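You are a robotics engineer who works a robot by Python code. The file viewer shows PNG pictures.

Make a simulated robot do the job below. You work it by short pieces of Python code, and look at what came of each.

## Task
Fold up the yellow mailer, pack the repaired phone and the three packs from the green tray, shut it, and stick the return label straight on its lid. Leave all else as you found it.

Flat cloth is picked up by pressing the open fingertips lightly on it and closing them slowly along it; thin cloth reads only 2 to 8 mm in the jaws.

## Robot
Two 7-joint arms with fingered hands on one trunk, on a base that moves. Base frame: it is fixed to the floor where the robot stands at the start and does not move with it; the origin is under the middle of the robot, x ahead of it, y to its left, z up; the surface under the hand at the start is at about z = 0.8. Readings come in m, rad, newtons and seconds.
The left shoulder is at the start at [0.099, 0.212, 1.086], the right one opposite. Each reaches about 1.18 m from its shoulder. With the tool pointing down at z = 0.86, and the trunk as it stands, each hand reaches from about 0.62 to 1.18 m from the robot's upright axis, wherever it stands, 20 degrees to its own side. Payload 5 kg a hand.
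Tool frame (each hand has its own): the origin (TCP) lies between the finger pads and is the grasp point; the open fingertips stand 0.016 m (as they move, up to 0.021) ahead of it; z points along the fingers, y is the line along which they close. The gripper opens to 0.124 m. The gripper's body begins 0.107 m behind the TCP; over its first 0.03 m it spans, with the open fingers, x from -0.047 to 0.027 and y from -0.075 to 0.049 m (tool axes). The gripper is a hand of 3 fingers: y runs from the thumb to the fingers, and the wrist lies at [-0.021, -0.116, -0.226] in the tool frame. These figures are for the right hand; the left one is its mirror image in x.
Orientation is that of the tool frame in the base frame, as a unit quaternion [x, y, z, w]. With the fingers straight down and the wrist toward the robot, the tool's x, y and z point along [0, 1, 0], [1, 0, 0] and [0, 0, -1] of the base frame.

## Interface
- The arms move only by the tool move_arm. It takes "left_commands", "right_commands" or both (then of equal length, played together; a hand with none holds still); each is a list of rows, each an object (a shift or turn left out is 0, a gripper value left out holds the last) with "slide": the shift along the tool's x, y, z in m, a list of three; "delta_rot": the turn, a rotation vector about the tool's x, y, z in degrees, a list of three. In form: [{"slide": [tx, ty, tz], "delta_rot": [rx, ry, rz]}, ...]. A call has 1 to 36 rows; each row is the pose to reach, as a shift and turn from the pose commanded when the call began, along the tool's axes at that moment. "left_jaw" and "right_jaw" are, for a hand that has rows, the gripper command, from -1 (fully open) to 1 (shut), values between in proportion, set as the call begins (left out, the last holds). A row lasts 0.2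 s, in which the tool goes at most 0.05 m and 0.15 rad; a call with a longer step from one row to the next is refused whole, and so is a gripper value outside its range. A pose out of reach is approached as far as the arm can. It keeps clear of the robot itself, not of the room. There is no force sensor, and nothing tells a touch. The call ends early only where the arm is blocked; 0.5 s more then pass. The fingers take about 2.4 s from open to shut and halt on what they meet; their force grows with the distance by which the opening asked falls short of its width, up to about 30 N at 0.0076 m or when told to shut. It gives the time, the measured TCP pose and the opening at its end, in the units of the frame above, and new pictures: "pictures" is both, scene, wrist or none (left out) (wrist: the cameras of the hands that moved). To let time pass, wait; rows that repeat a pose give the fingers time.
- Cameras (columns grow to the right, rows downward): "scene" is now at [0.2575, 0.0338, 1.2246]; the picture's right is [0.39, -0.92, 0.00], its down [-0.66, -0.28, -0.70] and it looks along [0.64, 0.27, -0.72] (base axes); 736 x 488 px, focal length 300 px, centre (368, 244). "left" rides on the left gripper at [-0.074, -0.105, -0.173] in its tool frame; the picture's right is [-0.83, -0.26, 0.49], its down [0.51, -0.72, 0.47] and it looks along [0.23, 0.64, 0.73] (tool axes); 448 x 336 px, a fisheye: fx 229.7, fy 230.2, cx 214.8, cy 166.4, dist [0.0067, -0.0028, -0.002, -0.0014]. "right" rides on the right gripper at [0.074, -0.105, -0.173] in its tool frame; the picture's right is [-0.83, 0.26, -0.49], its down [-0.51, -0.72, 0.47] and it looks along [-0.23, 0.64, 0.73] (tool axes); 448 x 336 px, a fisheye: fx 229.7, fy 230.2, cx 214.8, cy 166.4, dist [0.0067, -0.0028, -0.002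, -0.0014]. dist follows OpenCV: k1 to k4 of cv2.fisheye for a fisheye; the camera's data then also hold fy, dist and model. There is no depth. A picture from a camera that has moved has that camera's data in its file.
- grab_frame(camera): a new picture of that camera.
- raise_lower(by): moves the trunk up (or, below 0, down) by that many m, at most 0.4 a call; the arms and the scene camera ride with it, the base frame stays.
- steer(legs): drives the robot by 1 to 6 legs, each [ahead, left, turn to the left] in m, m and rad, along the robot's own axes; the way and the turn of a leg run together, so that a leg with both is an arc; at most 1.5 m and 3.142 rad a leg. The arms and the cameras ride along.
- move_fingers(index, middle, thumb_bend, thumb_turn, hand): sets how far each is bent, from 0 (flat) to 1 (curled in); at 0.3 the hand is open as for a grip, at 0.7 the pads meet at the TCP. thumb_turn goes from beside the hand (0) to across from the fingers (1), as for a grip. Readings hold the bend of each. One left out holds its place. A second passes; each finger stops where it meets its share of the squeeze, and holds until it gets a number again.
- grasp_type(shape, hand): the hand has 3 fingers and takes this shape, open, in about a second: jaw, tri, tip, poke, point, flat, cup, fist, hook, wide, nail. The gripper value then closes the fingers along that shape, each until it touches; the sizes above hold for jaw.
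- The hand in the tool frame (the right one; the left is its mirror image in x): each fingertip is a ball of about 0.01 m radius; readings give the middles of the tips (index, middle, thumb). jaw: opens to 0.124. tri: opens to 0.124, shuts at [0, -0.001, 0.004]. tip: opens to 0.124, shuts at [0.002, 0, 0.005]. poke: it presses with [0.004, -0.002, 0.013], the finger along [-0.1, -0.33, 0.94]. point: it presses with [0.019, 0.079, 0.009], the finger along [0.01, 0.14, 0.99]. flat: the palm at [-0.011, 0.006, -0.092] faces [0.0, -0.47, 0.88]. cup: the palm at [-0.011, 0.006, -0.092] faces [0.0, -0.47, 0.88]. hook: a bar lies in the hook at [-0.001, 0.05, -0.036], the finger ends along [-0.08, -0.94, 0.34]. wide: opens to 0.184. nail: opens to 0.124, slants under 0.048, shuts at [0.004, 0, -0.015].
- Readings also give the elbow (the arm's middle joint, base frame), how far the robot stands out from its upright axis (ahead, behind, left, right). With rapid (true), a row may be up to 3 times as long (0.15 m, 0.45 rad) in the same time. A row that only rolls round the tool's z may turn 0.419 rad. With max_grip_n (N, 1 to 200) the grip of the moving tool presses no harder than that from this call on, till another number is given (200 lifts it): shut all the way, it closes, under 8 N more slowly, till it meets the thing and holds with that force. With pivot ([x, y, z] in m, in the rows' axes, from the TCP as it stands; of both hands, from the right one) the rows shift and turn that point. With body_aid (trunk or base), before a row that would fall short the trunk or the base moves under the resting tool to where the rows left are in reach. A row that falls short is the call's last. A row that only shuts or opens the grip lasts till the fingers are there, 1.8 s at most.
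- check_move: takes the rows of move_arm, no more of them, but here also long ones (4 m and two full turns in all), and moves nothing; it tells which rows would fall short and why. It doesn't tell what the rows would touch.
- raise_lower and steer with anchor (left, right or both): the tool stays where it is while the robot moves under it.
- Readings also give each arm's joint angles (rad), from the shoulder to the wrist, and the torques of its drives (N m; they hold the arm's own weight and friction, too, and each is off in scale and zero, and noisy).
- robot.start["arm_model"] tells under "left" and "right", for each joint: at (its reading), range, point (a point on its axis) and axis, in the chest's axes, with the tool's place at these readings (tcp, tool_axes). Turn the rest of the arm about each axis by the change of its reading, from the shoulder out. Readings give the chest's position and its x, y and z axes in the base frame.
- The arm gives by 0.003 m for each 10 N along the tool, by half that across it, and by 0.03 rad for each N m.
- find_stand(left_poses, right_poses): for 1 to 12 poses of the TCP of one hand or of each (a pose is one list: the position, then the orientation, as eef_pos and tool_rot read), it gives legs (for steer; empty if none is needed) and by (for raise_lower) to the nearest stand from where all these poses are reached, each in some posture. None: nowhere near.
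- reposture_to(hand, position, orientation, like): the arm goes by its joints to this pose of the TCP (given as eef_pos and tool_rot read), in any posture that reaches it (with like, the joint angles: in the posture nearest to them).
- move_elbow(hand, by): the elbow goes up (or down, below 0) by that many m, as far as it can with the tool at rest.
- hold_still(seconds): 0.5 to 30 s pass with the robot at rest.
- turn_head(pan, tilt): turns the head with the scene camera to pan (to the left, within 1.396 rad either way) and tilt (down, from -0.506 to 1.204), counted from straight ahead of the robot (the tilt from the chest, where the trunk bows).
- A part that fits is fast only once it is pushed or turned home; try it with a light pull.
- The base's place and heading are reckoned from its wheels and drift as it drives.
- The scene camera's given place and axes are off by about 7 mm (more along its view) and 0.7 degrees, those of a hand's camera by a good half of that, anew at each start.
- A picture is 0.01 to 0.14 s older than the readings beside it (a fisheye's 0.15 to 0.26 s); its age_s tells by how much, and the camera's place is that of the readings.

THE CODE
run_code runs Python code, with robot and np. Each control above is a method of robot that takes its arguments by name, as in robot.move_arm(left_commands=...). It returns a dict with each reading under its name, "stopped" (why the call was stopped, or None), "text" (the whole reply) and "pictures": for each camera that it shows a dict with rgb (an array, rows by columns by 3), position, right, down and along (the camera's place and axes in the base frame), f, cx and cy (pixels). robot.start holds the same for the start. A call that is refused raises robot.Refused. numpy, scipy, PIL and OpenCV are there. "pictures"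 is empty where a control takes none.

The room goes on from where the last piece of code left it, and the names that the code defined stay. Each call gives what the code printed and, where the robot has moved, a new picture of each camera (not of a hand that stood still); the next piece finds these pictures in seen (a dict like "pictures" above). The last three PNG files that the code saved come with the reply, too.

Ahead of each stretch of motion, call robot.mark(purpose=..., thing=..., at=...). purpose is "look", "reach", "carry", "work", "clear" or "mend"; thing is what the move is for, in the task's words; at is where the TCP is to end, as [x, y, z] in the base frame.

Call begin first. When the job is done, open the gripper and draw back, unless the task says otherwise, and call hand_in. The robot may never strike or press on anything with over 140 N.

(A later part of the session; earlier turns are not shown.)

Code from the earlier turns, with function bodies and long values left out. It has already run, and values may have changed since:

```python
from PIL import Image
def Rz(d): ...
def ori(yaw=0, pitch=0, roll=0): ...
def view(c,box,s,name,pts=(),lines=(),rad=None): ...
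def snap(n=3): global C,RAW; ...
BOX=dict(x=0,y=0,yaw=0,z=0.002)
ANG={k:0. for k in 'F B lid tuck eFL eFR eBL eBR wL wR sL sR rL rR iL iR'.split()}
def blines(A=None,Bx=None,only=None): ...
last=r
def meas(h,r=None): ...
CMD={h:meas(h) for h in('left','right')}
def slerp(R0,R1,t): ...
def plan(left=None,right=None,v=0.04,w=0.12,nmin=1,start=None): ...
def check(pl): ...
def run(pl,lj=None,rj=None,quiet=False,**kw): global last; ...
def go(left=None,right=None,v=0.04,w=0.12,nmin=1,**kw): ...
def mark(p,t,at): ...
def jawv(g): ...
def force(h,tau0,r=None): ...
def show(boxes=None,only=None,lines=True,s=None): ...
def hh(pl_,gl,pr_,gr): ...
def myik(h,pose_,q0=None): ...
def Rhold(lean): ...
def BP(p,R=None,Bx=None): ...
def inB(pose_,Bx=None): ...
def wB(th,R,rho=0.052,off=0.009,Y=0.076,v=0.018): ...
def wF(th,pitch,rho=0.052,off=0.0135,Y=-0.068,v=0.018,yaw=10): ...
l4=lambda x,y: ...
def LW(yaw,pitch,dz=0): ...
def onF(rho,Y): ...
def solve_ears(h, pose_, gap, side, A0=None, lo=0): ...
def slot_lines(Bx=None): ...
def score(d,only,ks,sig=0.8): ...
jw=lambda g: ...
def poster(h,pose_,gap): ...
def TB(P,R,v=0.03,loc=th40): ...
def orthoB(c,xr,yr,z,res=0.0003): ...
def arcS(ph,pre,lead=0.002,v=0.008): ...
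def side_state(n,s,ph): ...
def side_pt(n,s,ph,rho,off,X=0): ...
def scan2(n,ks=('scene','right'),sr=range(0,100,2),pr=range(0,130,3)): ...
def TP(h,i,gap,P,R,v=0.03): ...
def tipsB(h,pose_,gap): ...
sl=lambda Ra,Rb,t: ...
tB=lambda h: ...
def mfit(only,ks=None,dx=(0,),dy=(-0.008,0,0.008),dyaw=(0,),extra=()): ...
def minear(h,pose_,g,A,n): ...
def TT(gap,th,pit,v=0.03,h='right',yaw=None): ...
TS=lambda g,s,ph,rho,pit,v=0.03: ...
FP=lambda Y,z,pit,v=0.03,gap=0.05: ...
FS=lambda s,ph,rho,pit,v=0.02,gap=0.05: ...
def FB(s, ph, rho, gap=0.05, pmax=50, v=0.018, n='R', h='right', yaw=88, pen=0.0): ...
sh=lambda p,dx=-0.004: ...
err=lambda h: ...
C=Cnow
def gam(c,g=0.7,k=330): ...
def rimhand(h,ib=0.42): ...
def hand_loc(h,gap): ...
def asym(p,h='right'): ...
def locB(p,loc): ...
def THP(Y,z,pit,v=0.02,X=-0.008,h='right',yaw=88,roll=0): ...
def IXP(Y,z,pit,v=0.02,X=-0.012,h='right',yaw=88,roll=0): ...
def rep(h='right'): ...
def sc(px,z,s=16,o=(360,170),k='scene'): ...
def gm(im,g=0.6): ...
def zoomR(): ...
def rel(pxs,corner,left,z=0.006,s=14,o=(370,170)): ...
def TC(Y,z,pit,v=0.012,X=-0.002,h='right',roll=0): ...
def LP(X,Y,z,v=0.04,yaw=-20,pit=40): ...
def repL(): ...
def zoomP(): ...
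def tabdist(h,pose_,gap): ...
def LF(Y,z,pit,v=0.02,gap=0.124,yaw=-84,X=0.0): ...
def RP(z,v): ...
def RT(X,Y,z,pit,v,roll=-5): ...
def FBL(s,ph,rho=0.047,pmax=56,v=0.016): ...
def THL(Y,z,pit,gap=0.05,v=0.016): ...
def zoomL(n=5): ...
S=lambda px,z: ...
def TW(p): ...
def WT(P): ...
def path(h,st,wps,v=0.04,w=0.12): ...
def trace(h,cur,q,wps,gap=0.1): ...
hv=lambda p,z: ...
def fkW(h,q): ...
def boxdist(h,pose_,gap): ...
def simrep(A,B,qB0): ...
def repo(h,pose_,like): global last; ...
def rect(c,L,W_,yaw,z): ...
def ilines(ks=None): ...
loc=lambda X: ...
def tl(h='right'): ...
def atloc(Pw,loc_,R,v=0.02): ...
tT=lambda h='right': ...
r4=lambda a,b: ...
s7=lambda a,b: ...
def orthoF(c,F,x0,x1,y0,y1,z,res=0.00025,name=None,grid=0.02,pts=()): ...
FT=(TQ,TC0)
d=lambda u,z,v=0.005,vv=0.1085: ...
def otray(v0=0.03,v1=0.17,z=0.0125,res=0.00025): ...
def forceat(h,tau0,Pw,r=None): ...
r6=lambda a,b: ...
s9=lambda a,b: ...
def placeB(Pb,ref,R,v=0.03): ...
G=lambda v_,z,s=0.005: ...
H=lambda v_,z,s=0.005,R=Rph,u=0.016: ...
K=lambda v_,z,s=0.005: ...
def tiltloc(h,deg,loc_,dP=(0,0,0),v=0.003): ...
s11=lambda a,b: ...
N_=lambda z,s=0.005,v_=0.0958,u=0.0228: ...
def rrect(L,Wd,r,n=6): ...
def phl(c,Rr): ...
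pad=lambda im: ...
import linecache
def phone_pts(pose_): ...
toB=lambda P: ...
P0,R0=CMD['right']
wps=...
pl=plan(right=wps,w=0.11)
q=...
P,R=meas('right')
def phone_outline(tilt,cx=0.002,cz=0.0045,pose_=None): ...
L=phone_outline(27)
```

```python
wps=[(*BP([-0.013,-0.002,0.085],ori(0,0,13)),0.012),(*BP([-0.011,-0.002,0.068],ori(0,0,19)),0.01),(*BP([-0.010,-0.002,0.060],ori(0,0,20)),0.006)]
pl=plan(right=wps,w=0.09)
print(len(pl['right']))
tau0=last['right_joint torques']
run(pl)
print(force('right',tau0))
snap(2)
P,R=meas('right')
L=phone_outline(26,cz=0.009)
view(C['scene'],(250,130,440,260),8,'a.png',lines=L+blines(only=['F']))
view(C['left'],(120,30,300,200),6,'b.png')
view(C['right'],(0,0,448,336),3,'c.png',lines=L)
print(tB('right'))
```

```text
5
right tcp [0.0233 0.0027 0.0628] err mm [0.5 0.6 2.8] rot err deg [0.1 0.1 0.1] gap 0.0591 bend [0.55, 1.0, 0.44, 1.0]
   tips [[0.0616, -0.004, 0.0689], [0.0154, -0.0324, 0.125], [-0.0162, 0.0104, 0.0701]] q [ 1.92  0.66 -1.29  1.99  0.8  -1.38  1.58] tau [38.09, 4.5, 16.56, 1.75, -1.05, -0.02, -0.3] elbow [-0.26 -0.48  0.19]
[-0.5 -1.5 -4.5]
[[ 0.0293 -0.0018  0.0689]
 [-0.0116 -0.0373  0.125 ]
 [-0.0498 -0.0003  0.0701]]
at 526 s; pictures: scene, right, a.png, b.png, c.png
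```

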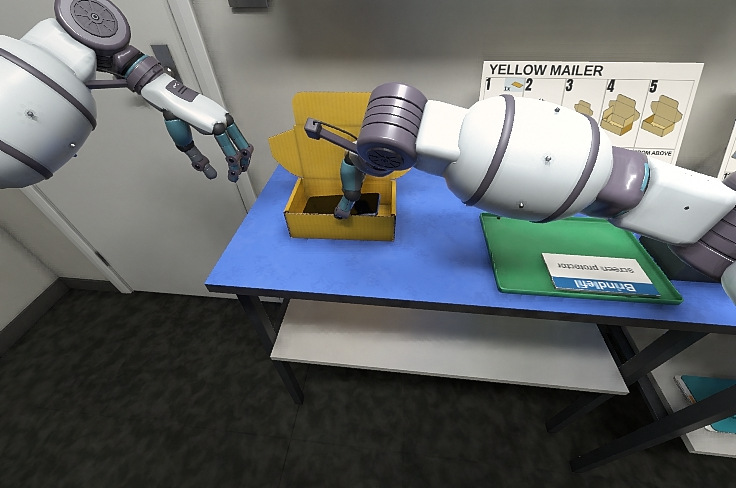

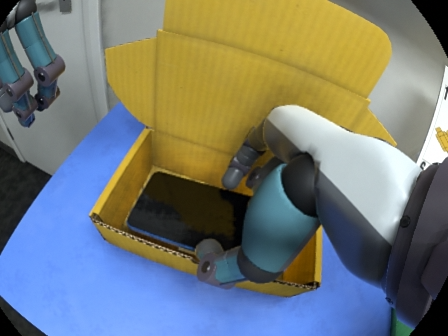

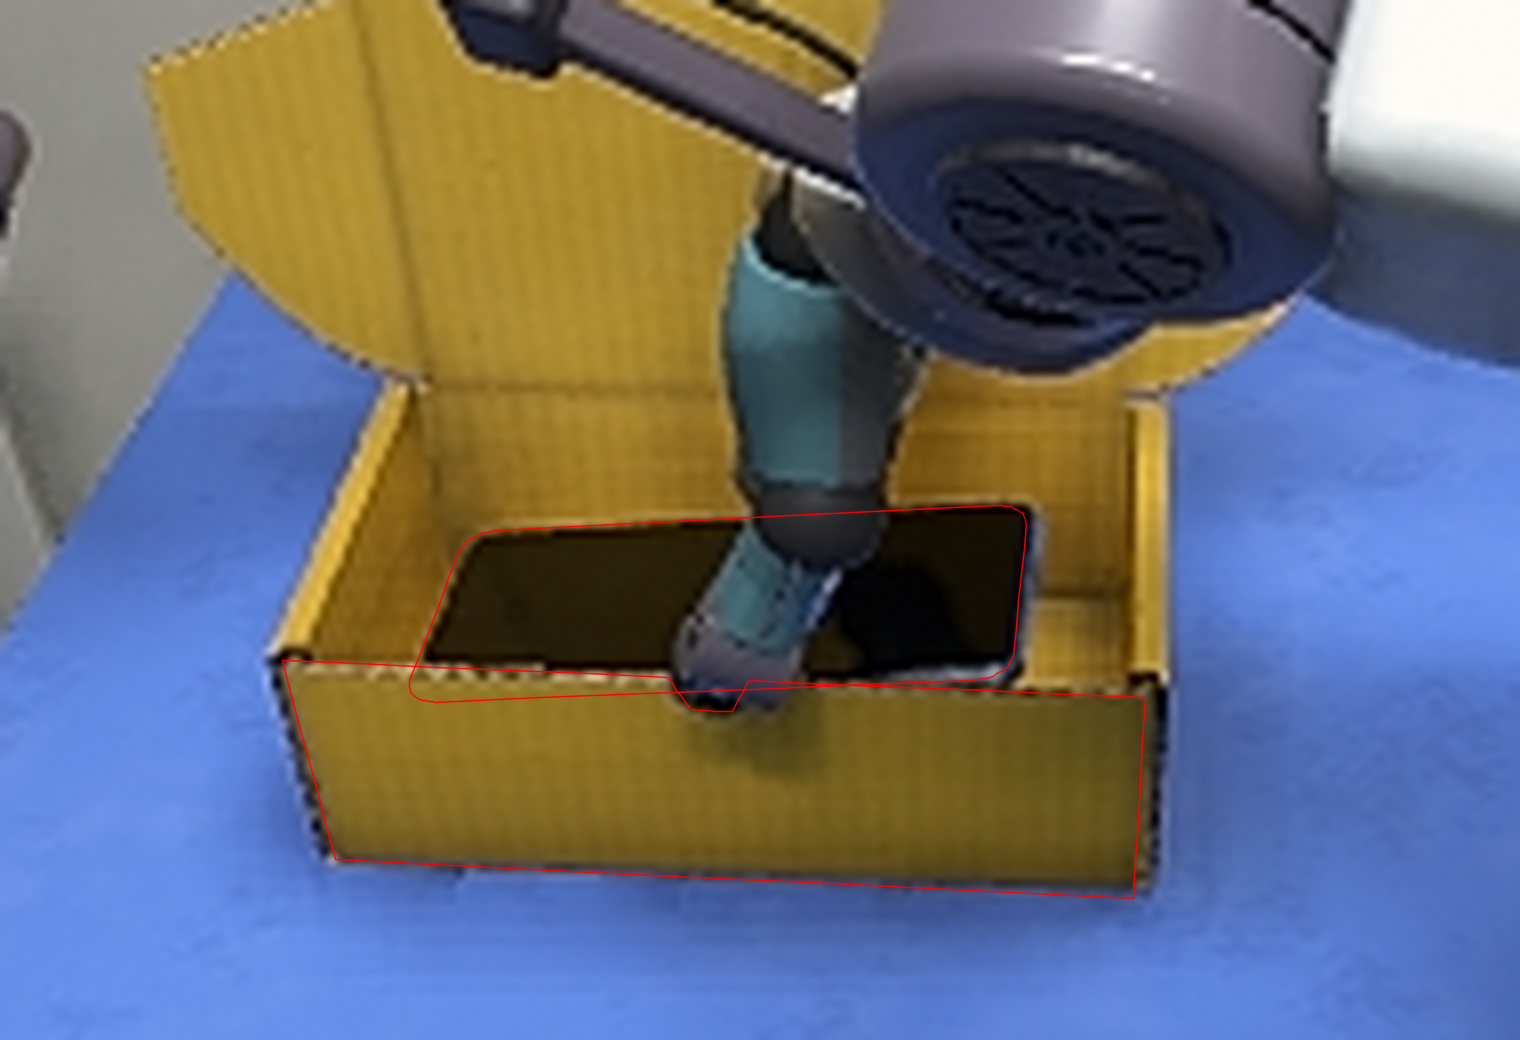

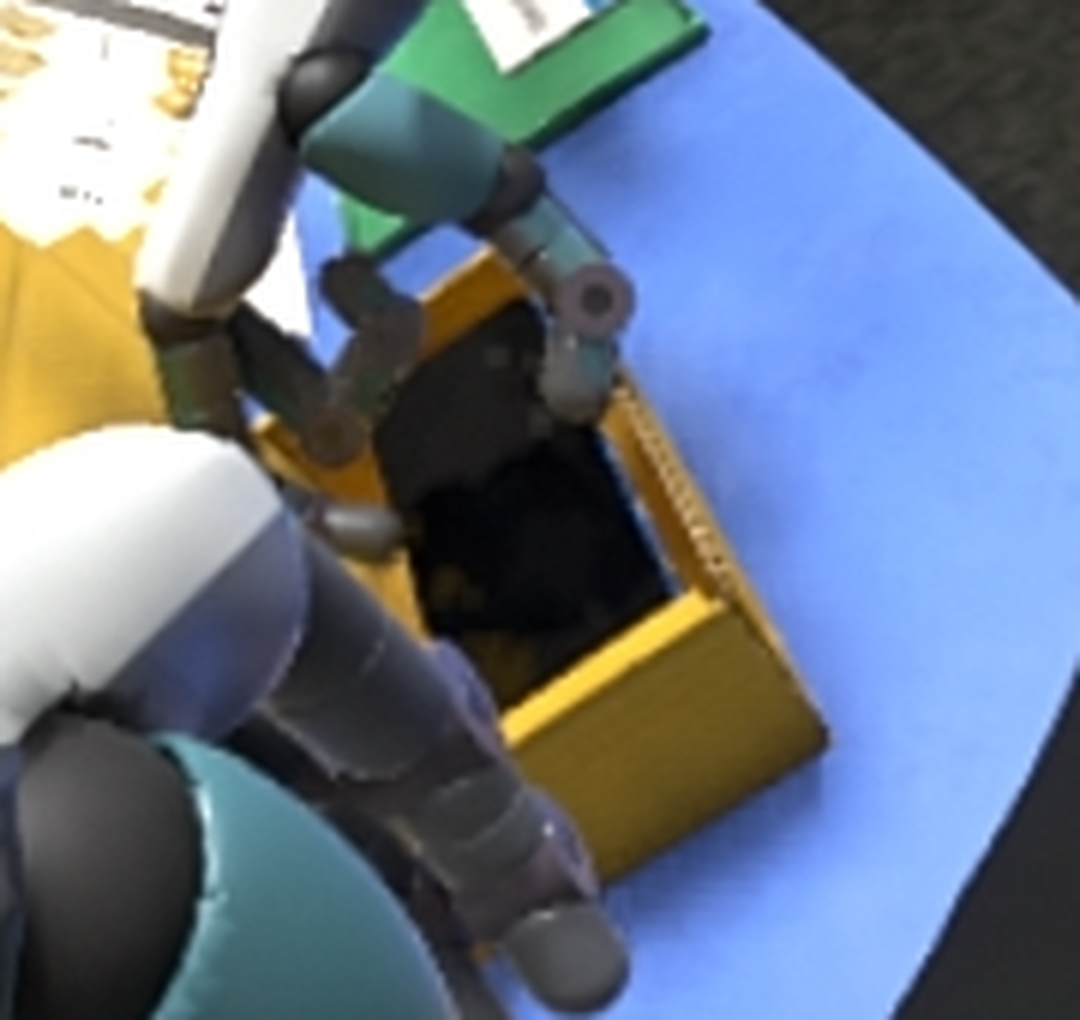

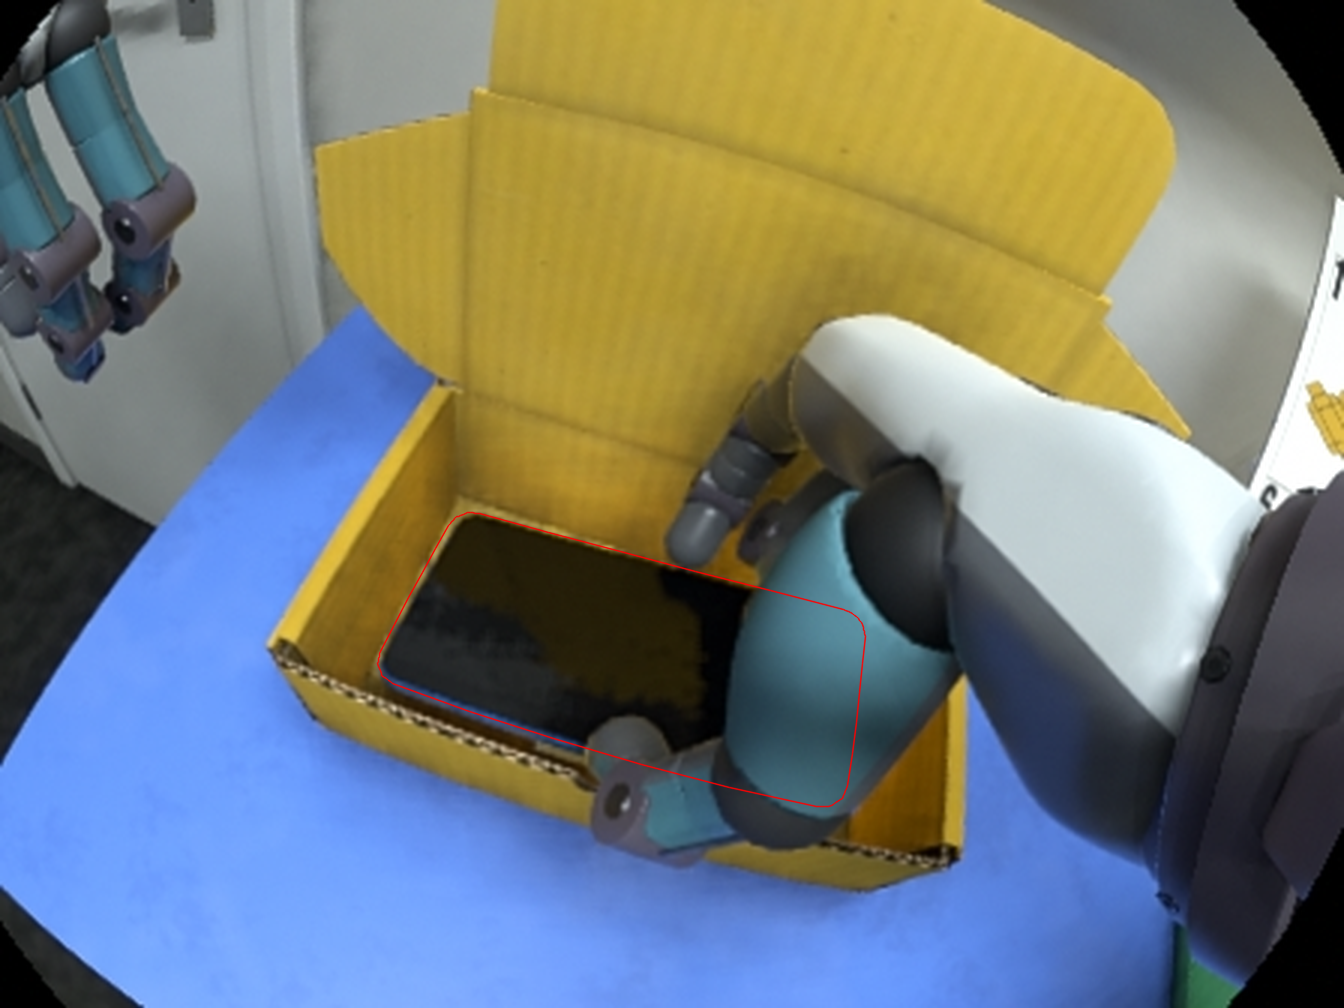

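```python
mark('clear','repaired phone',BP([-0.025,-0.01,0.115])[0])
p=BP([-0.0105,-0.002,0.062],ori(0,0,20))
go(right=[(*p,0.01)],nmin=3,rj=jawv(0.066))
snap(1)
view(C['scene'],(250,130,440,260),8,'a.png')
view(C['right'],(0,0,448,336),3,'c.png')
```

```text
right tcp [0.0223 0.003  0.0633] err mm [-0.   0.8  1.3] rot err deg [-0.1  0.2  0.1] gap 0.0652 bend [0.5, 0.99, 0.47, 1.0]
   tips [[0.0644, -0.0032, 0.0632], [0.0138, -0.0313, 0.1216], [-0.0197, 0.0097, 0.0672]] q [ 1.92  0.66 -1.29  1.99  0.8  -1.38  1.58] tau [39.73, 2.66, 18.21, 3.03, -1.08, 0.66, -0.08] elbow [-0.26 -0.48  0.19]
at 529 s; pictures: scene, right, a.png, c.png
```

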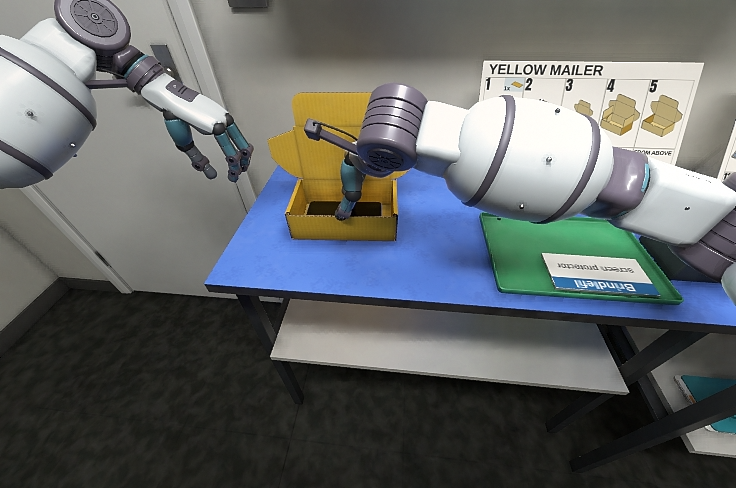

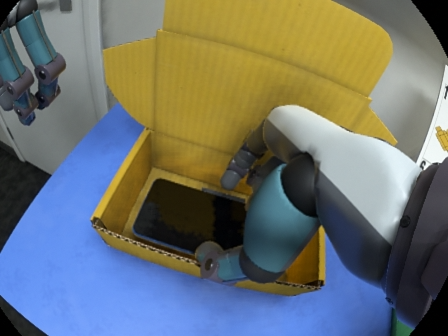

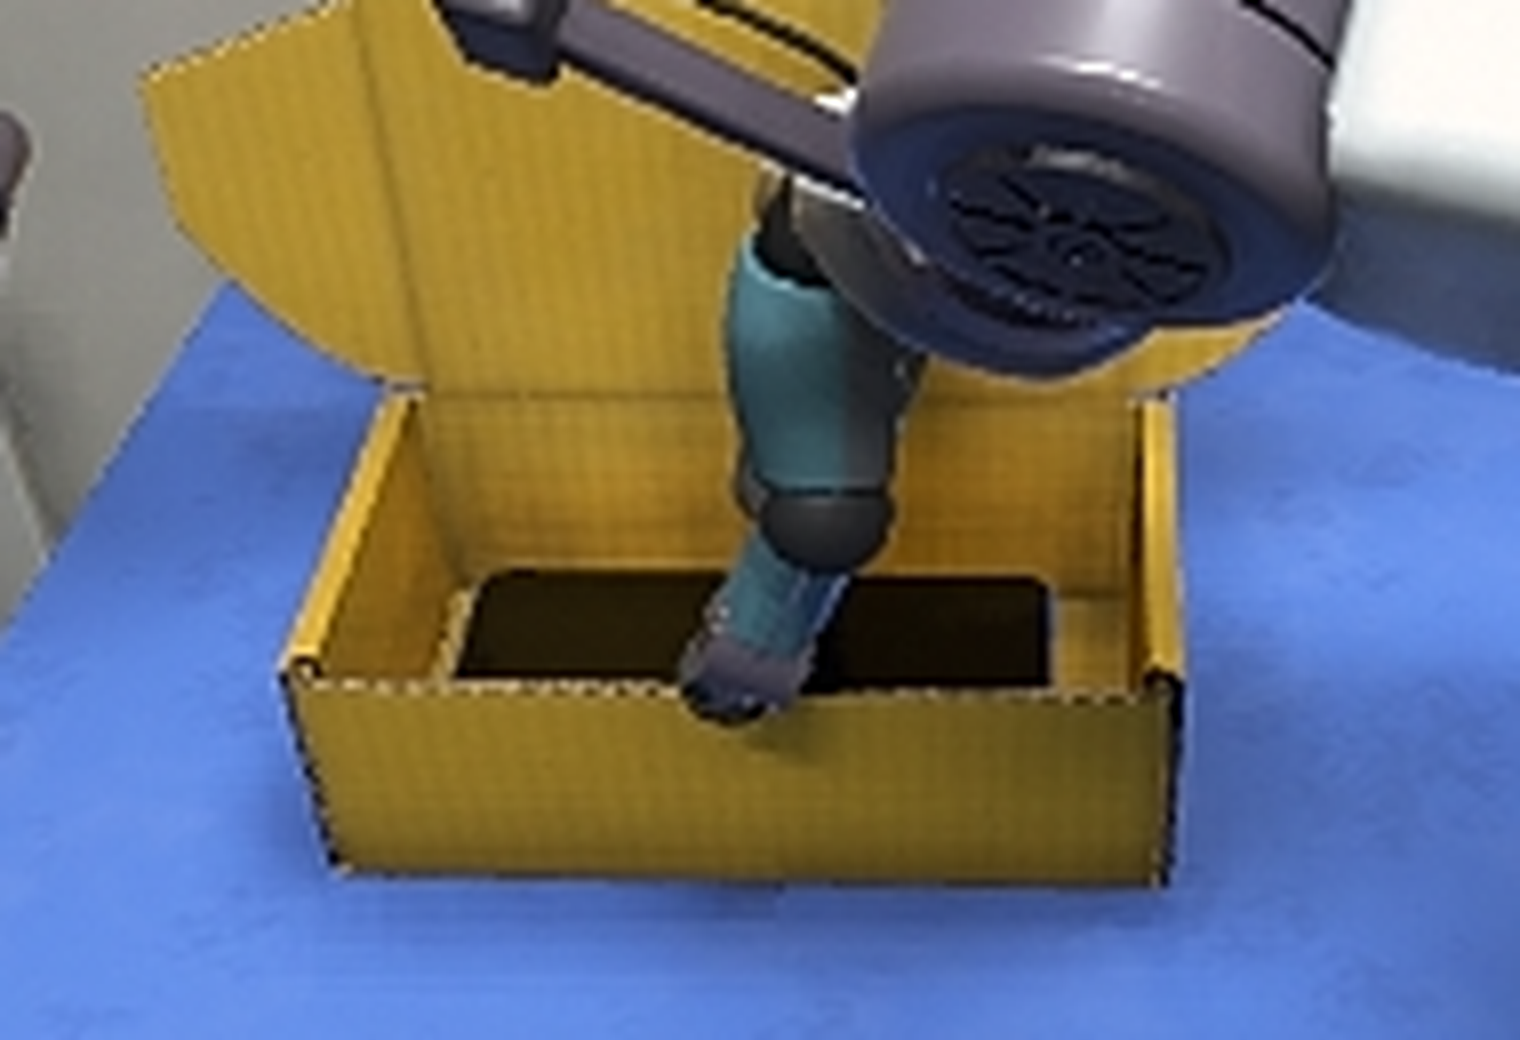

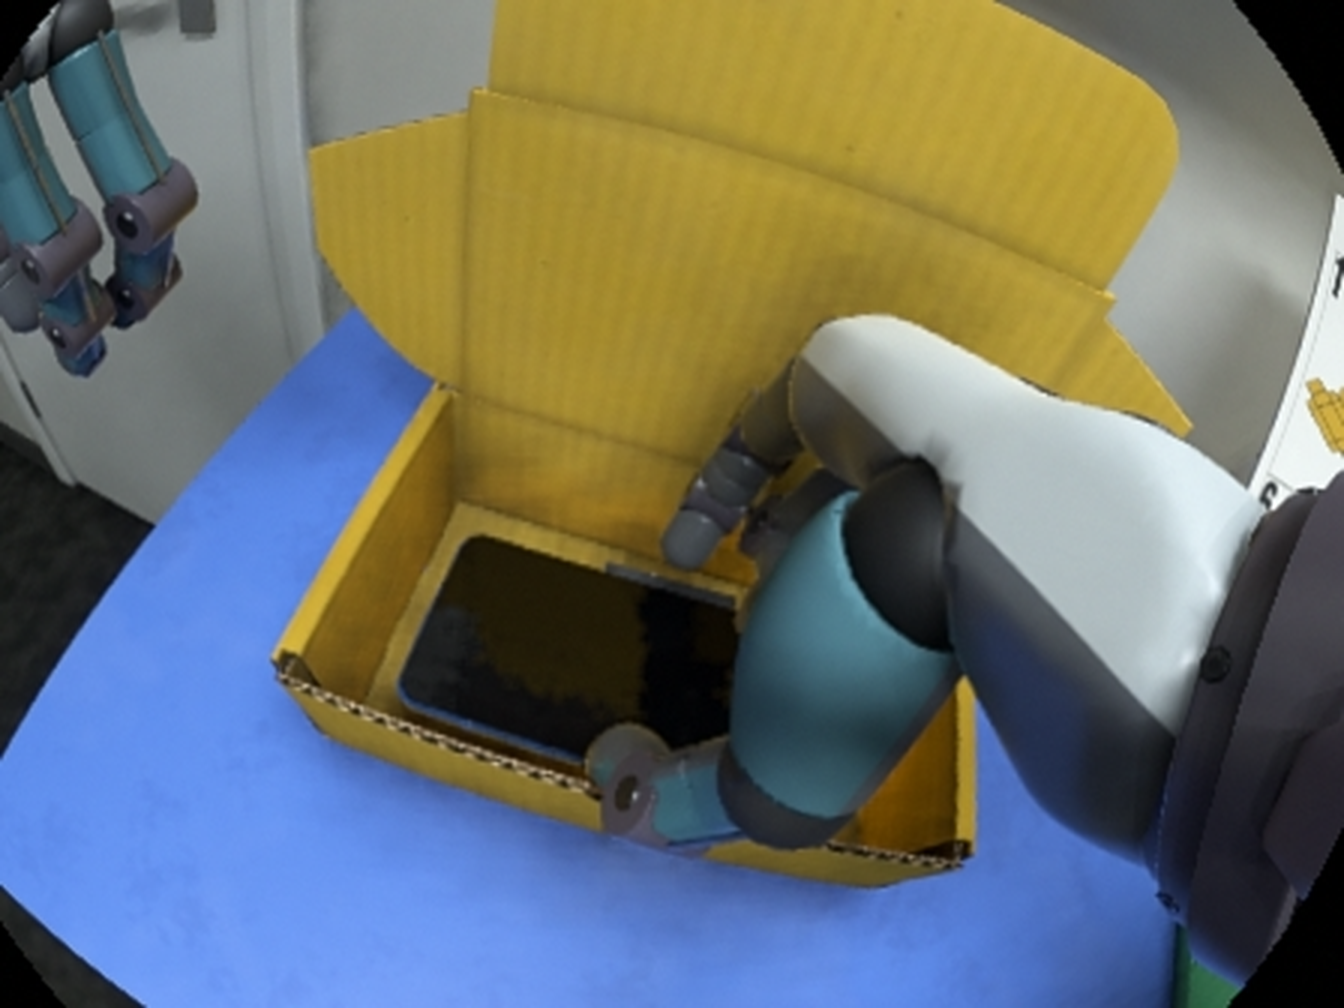

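```python
ks=sorted([k for k in linecache.cache if k.startswith('code')],key=lambda s:int(s[4:]))
print(ks[-20:])
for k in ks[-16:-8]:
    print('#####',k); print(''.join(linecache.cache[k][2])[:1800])
snap(3)
print(mfit(['F','B','lid','tuck','wL','wR','sL','sR','rL','rR'],None,dy=(-0.004,0),dyaw=(0,2),extra=['lid']))
print(BOX,ANG['lid'])
show(boxes={'scene':(250,80,440,260),'left':(60,20,300,220)},only=['F','B','lid','tuck','wL','wR','rL','rR'])
```

```text
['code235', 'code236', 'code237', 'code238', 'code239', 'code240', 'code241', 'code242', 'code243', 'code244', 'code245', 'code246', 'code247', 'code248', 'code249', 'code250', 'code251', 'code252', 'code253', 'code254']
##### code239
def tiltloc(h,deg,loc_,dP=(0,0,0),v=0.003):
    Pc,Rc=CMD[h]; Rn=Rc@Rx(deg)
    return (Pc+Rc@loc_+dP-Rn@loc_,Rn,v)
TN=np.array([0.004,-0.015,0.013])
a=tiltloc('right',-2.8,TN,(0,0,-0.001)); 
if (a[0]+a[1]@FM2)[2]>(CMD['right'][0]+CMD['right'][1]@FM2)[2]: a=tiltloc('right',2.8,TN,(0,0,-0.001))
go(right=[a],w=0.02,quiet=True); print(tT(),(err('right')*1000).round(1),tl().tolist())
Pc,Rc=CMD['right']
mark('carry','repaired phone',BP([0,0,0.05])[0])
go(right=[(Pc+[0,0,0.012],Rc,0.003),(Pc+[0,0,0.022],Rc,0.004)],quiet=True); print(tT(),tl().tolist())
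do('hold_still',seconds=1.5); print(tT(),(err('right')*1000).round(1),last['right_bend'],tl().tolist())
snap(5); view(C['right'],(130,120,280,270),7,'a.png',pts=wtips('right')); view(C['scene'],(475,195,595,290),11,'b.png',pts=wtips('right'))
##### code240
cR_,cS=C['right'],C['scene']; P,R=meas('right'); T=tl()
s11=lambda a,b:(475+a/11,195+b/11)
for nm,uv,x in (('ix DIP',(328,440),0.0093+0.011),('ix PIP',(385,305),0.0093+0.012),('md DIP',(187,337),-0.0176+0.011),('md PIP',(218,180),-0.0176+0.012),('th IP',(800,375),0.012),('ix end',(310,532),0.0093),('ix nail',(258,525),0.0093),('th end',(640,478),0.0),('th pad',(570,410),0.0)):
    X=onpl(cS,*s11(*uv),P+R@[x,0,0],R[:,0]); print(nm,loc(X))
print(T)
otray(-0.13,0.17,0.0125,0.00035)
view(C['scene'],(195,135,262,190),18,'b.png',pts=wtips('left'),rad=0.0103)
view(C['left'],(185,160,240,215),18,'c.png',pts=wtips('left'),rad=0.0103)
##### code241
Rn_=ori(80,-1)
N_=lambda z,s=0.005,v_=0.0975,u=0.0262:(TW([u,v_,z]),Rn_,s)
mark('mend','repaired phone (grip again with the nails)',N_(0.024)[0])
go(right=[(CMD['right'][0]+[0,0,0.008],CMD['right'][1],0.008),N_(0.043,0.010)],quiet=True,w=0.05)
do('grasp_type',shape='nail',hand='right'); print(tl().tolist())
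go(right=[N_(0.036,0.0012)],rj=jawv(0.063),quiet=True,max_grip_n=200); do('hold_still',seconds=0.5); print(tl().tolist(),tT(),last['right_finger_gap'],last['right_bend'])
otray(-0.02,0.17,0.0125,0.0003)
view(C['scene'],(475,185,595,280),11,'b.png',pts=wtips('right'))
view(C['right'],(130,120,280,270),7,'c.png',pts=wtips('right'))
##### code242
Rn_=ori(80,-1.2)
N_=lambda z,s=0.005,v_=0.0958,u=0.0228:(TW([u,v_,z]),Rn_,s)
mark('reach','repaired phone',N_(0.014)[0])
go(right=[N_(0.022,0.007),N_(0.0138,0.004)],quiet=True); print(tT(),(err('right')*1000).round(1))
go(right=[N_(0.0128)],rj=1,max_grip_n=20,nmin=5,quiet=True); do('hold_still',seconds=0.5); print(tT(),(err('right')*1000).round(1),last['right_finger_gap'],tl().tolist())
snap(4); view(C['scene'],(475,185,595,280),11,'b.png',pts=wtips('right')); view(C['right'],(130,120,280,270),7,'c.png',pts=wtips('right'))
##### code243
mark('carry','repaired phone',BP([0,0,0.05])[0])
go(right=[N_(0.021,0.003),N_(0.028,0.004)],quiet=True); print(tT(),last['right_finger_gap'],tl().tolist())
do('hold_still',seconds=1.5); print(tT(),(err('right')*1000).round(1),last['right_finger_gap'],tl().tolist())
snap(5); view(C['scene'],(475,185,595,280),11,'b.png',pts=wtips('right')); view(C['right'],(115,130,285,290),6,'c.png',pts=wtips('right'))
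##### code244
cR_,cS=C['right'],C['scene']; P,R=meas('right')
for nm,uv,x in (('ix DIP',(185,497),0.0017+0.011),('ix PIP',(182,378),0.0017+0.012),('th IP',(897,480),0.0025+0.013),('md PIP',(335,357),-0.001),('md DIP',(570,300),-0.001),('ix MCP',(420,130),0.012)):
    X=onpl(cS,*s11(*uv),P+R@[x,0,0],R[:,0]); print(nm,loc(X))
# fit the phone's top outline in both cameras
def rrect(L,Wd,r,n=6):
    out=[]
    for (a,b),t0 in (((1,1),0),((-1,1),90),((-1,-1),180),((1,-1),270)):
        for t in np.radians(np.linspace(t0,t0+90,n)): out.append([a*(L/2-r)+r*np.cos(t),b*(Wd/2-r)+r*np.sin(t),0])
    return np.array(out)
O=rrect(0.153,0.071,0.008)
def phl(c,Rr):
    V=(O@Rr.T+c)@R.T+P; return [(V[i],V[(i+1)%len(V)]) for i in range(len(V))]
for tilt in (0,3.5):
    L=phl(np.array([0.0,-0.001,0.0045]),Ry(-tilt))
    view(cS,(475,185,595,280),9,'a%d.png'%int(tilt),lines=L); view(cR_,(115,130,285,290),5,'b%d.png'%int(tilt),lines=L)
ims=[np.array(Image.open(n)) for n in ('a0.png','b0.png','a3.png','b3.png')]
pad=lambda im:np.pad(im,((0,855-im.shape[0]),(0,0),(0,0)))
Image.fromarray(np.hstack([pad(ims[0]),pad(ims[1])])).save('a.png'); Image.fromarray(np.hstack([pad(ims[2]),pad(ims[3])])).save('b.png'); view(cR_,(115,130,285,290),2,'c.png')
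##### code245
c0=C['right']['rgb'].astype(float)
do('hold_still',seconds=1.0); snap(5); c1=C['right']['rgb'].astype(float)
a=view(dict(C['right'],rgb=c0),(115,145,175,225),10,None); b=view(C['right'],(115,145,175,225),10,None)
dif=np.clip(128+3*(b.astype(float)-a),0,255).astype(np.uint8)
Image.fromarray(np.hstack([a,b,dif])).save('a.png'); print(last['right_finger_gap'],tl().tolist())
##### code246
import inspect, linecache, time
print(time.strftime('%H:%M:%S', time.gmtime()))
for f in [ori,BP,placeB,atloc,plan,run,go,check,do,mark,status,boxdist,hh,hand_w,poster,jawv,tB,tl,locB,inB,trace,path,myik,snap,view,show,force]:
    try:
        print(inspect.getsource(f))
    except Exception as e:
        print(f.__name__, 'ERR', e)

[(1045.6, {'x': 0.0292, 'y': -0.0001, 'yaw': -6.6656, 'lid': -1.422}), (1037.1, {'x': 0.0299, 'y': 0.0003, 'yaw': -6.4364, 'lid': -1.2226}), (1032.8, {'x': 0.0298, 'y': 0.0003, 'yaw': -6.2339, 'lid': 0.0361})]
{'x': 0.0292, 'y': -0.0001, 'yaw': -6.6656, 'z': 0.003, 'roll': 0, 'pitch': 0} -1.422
at 532 s; pictures: a.png, b.png, c.png
```

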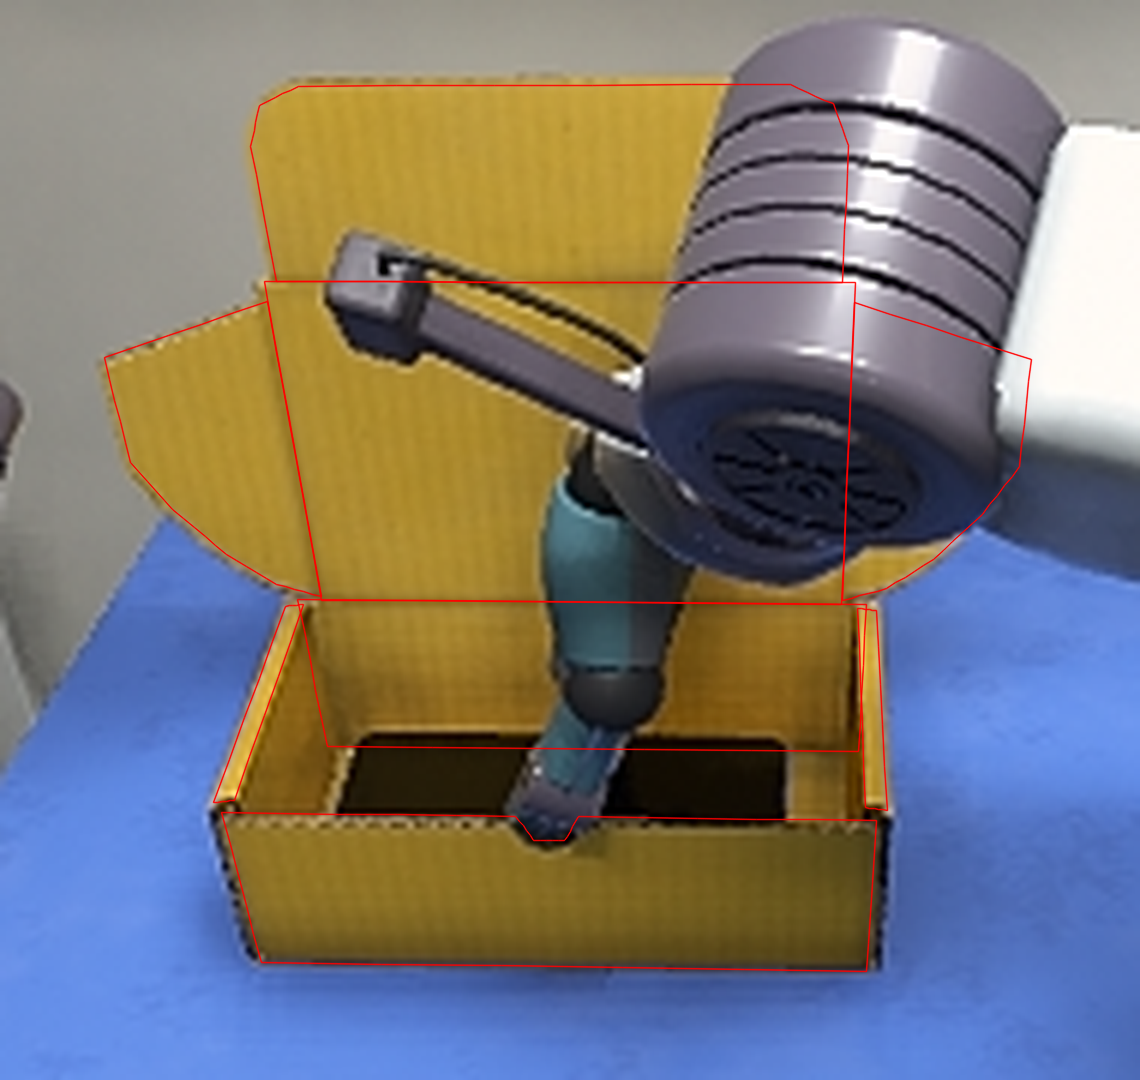

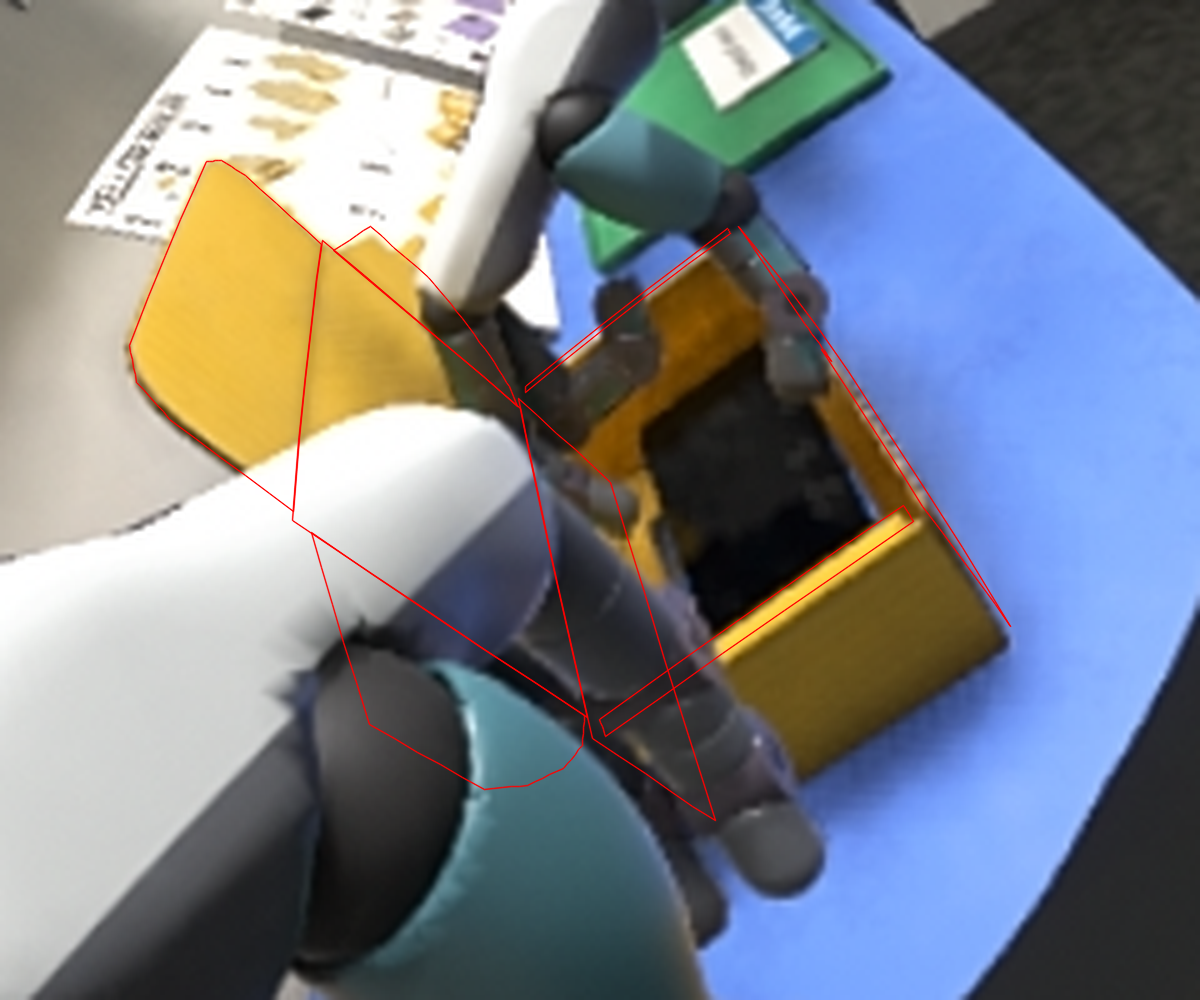

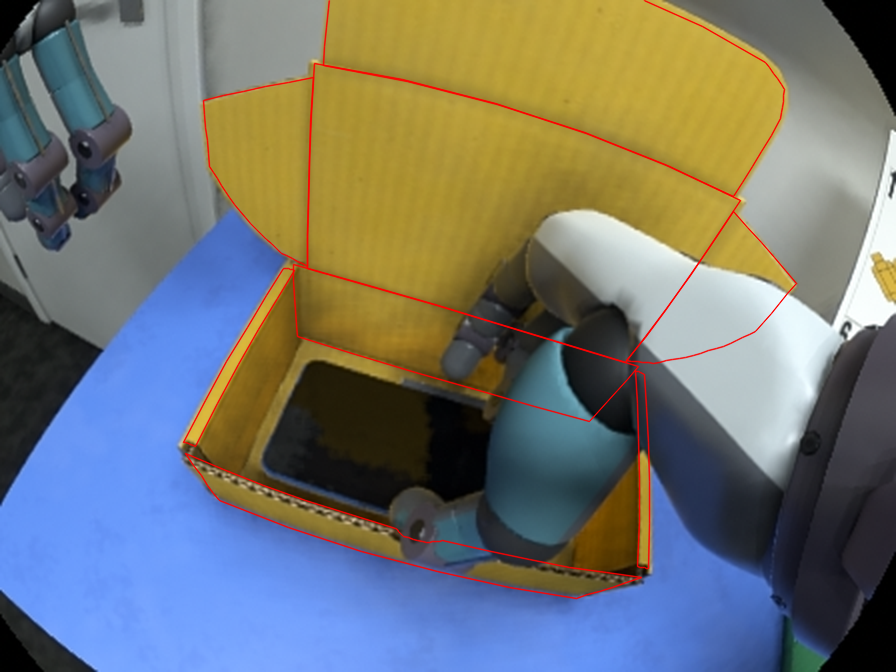

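```python
orthoF(C['scene'],FT,-0.12,0.03,-0.16,0.10,0.0095,0.0002,'a.png',grid=0.01)
view(C['scene'],(480,215,700,315),8,'b.png')
am=robot.start['arm_model']['right']; print(am if len(str(am))<2500 else str(am)[:2500])
for yaw in(-10,):
  for roll in(0,5,10):
    for pit in (0,-1.2):
        p=(TW([-0.047,-0.033,0.014]),ori(yaw,pit,roll)); print(yaw,roll,pit,myik('right',p))
```

```text
{'at': [2.08183, 0.57805, -0.89972, 2.10277, 1.0842, -2.00992, 1.1966], 'range': [[-1.15192, 2.96706], [-0.40143, 2.56563], [-2.56563, 2.56563], [0.03491, 2.51327], [-2.86234, 2.86234], [-2.00713, 2.00713], [-3.00197, 3.00197]], 'point': [[0.02, -0.128, 0.0], [0.02, -0.2117, 0.0], [0.1248, -0.2901, 0.0588], [0.372, -0.4496, 0.223], [0.3519, -0.3355, 0.3115], [0.2585, -0.0825, 0.4436], [0.3111, -0.0825, 0.4277]], 'axis': [[0.0, -1.0, 0.0], [0.4891, 0.0, -0.8722], [0.7305, -0.5464, 0.4097], [-0.6794, -0.5208, 0.5169], [-0.311, 0.8424, 0.44], [0.2697, -0.3656, 0.8908], [0.9571, 0.0, -0.2898]], 'slides': [False, False, False, False, False, False, False], 'tcp': [0.485, -0.0612, 0.3299], 'tool_axes': [[0.0001, 1.0, 0.0001], [0.8074, -0.0001, 0.59], [0.59, 0.0, -0.8074]]}
-10 0 0 (array([ 1.8023,  1.652 , -1.3224,  2.3203,  0.9391, -1.059 ,  1.0483]), 0.0, array([-0.64, -0.7 ,  0.3 ]))
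-10 0 -1.2 (array([ 1.8068,  1.6441, -1.3178,  2.3102,  0.9679, -1.0748,  1.0305]), 0.0, array([-0.64, -0.7 ,  0.3 ]))
-10 5 0 (array([ 1.7726,  1.6862, -1.3087,  2.3008,  0.9982, -0.9533,  1.0413]), 0.0001, array([-0.66, -0.7 ,  0.31]))
-10 5 -1.2 (array([ 1.7769,  1.6782, -1.3038,  2.2909,  1.0281, -0.9711,  1.0227]), 0.0001, array([-0.65, -0.7 ,  0.31]))
-10 10 0 (array([ 1.7413,  1.717 , -1.2989,  2.2794,  1.0628, -0.8471,  1.0267]), 0.0002, array([-0.67, -0.7 ,  0.31]))
-10 10 -1.2 (array([ 1.7458,  1.709 , -1.2938,  2.2699,  1.0938, -0.8668,  1.0073]), 0.0001, array([-0.67, -0.7 ,  0.31]))
at 532 s; pictures: a.png, b.png
```

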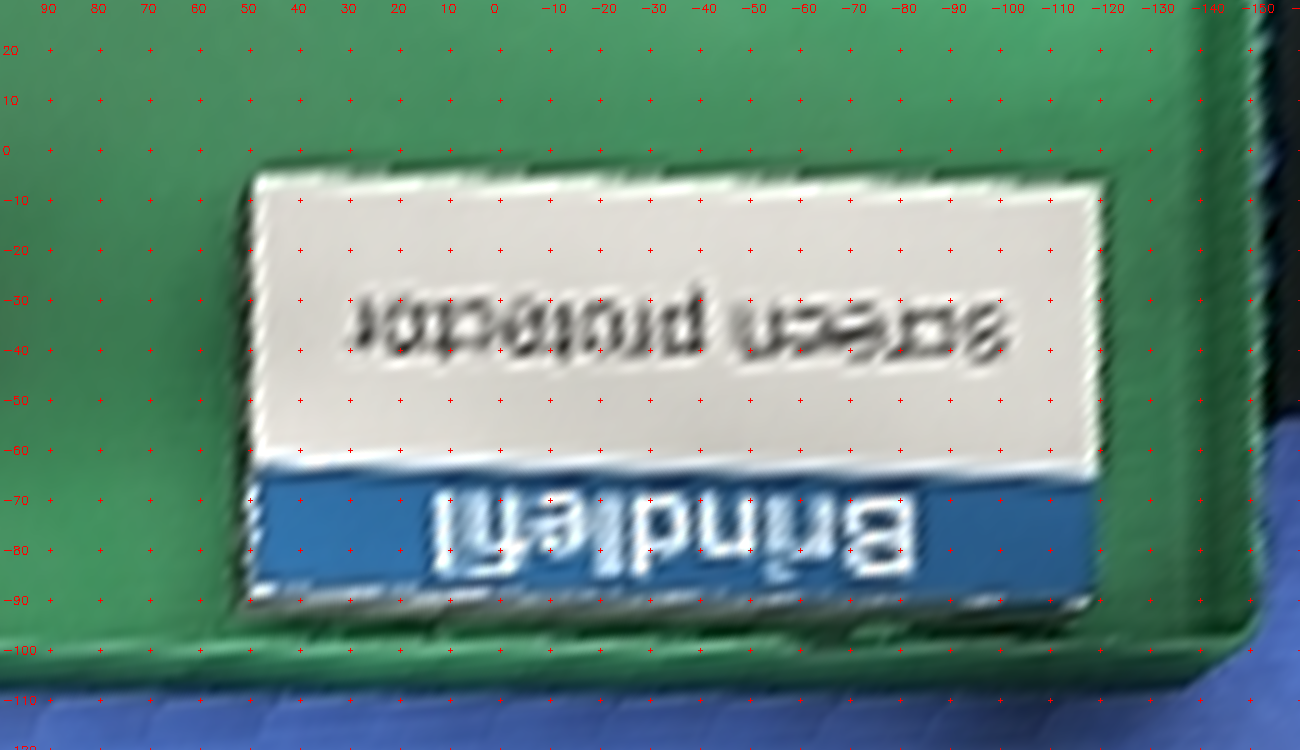

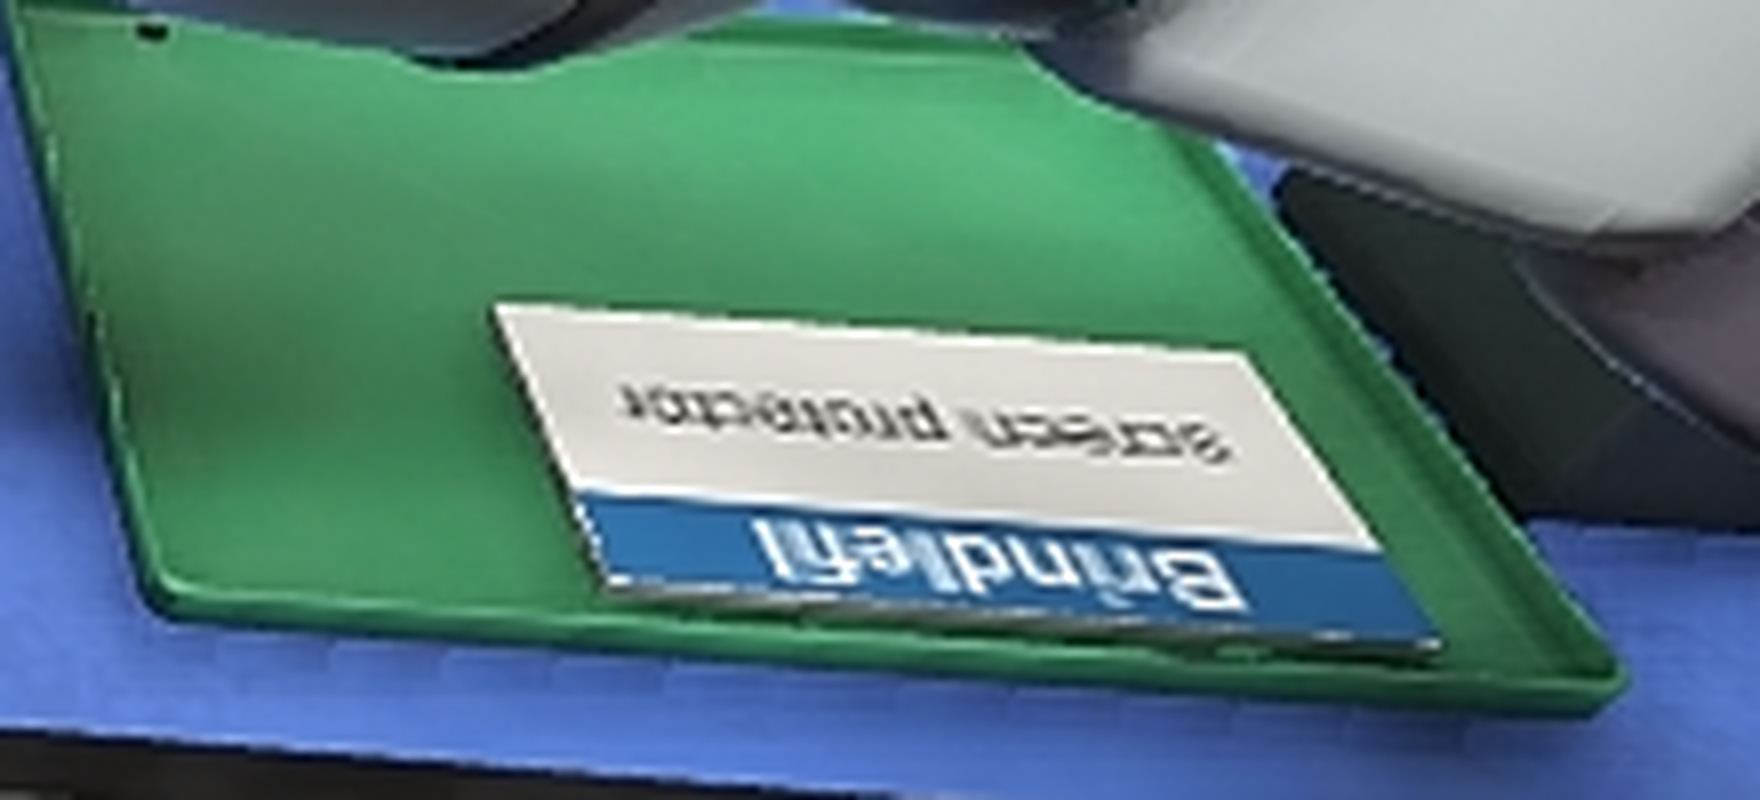

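```python
P0,R0=CMD['right']
mark('clear','repaired phone',P0+[-0.012,-0.004,0.04])
go(right=[(P0+[-0.001,-0.002,0.015],R0,0.012),(P0+[-0.012,-0.006,0.042],slerp(R0,Rz(-9)@ori(0,0,14),1),0.016)],quiet=True)
snap(3); FB=(Rz(BOX['yaw']),np.array([BOX['x'],BOX['y'],0]))
a=orthoF(C['right'],FB,-0.075,0.075,-0.115,0.115,0.0375,0.00025,grid=0.01); b=orthoF(C['scene'],FB,-0.075,0.075,-0.115,0.115,0.0375,0.00025,grid=0.01)
Image.fromarray(gm(np.vstack([a,b]),0.7)).save('a.png')
print(tl().tolist())
Rp=ori(-10.9,-1.2)
Q_=lambda z,s=0.005,u=-0.046,v_=-0.036:(TW([u,v_,z]),Rp,s)
wps=[(*BP([-0.06,-0.08,0.12],ori(-3,0,10)),0.04),(TW([-0.04,0.09,0.10]),ori(-10.5,-1,3),0.045),(TW([-0.045,-0.015,0.06]),Rp,0.035),Q_(0.036,0.016)]
pl=plan(right=wps); check(pl); print(len(pl['right']),min(boxdist('right',p,0.085) for p in pl['right']))
```

```text
[[0.0006, 0.0425, 0.0002], [-0.0129, -0.0043, -0.0572], [-0.0, -0.0428, -0.0023]]
every row is in reach
right fingertips at the last pose, as now bent (base frame): [[0.718, 0.062, 0.835], [0.677, 0.038, 0.893], [0.635, 0.042, 0.838]]
14 (0.026, 'lid-md2')
at 533 s; pictures: scene, right, a.png
```

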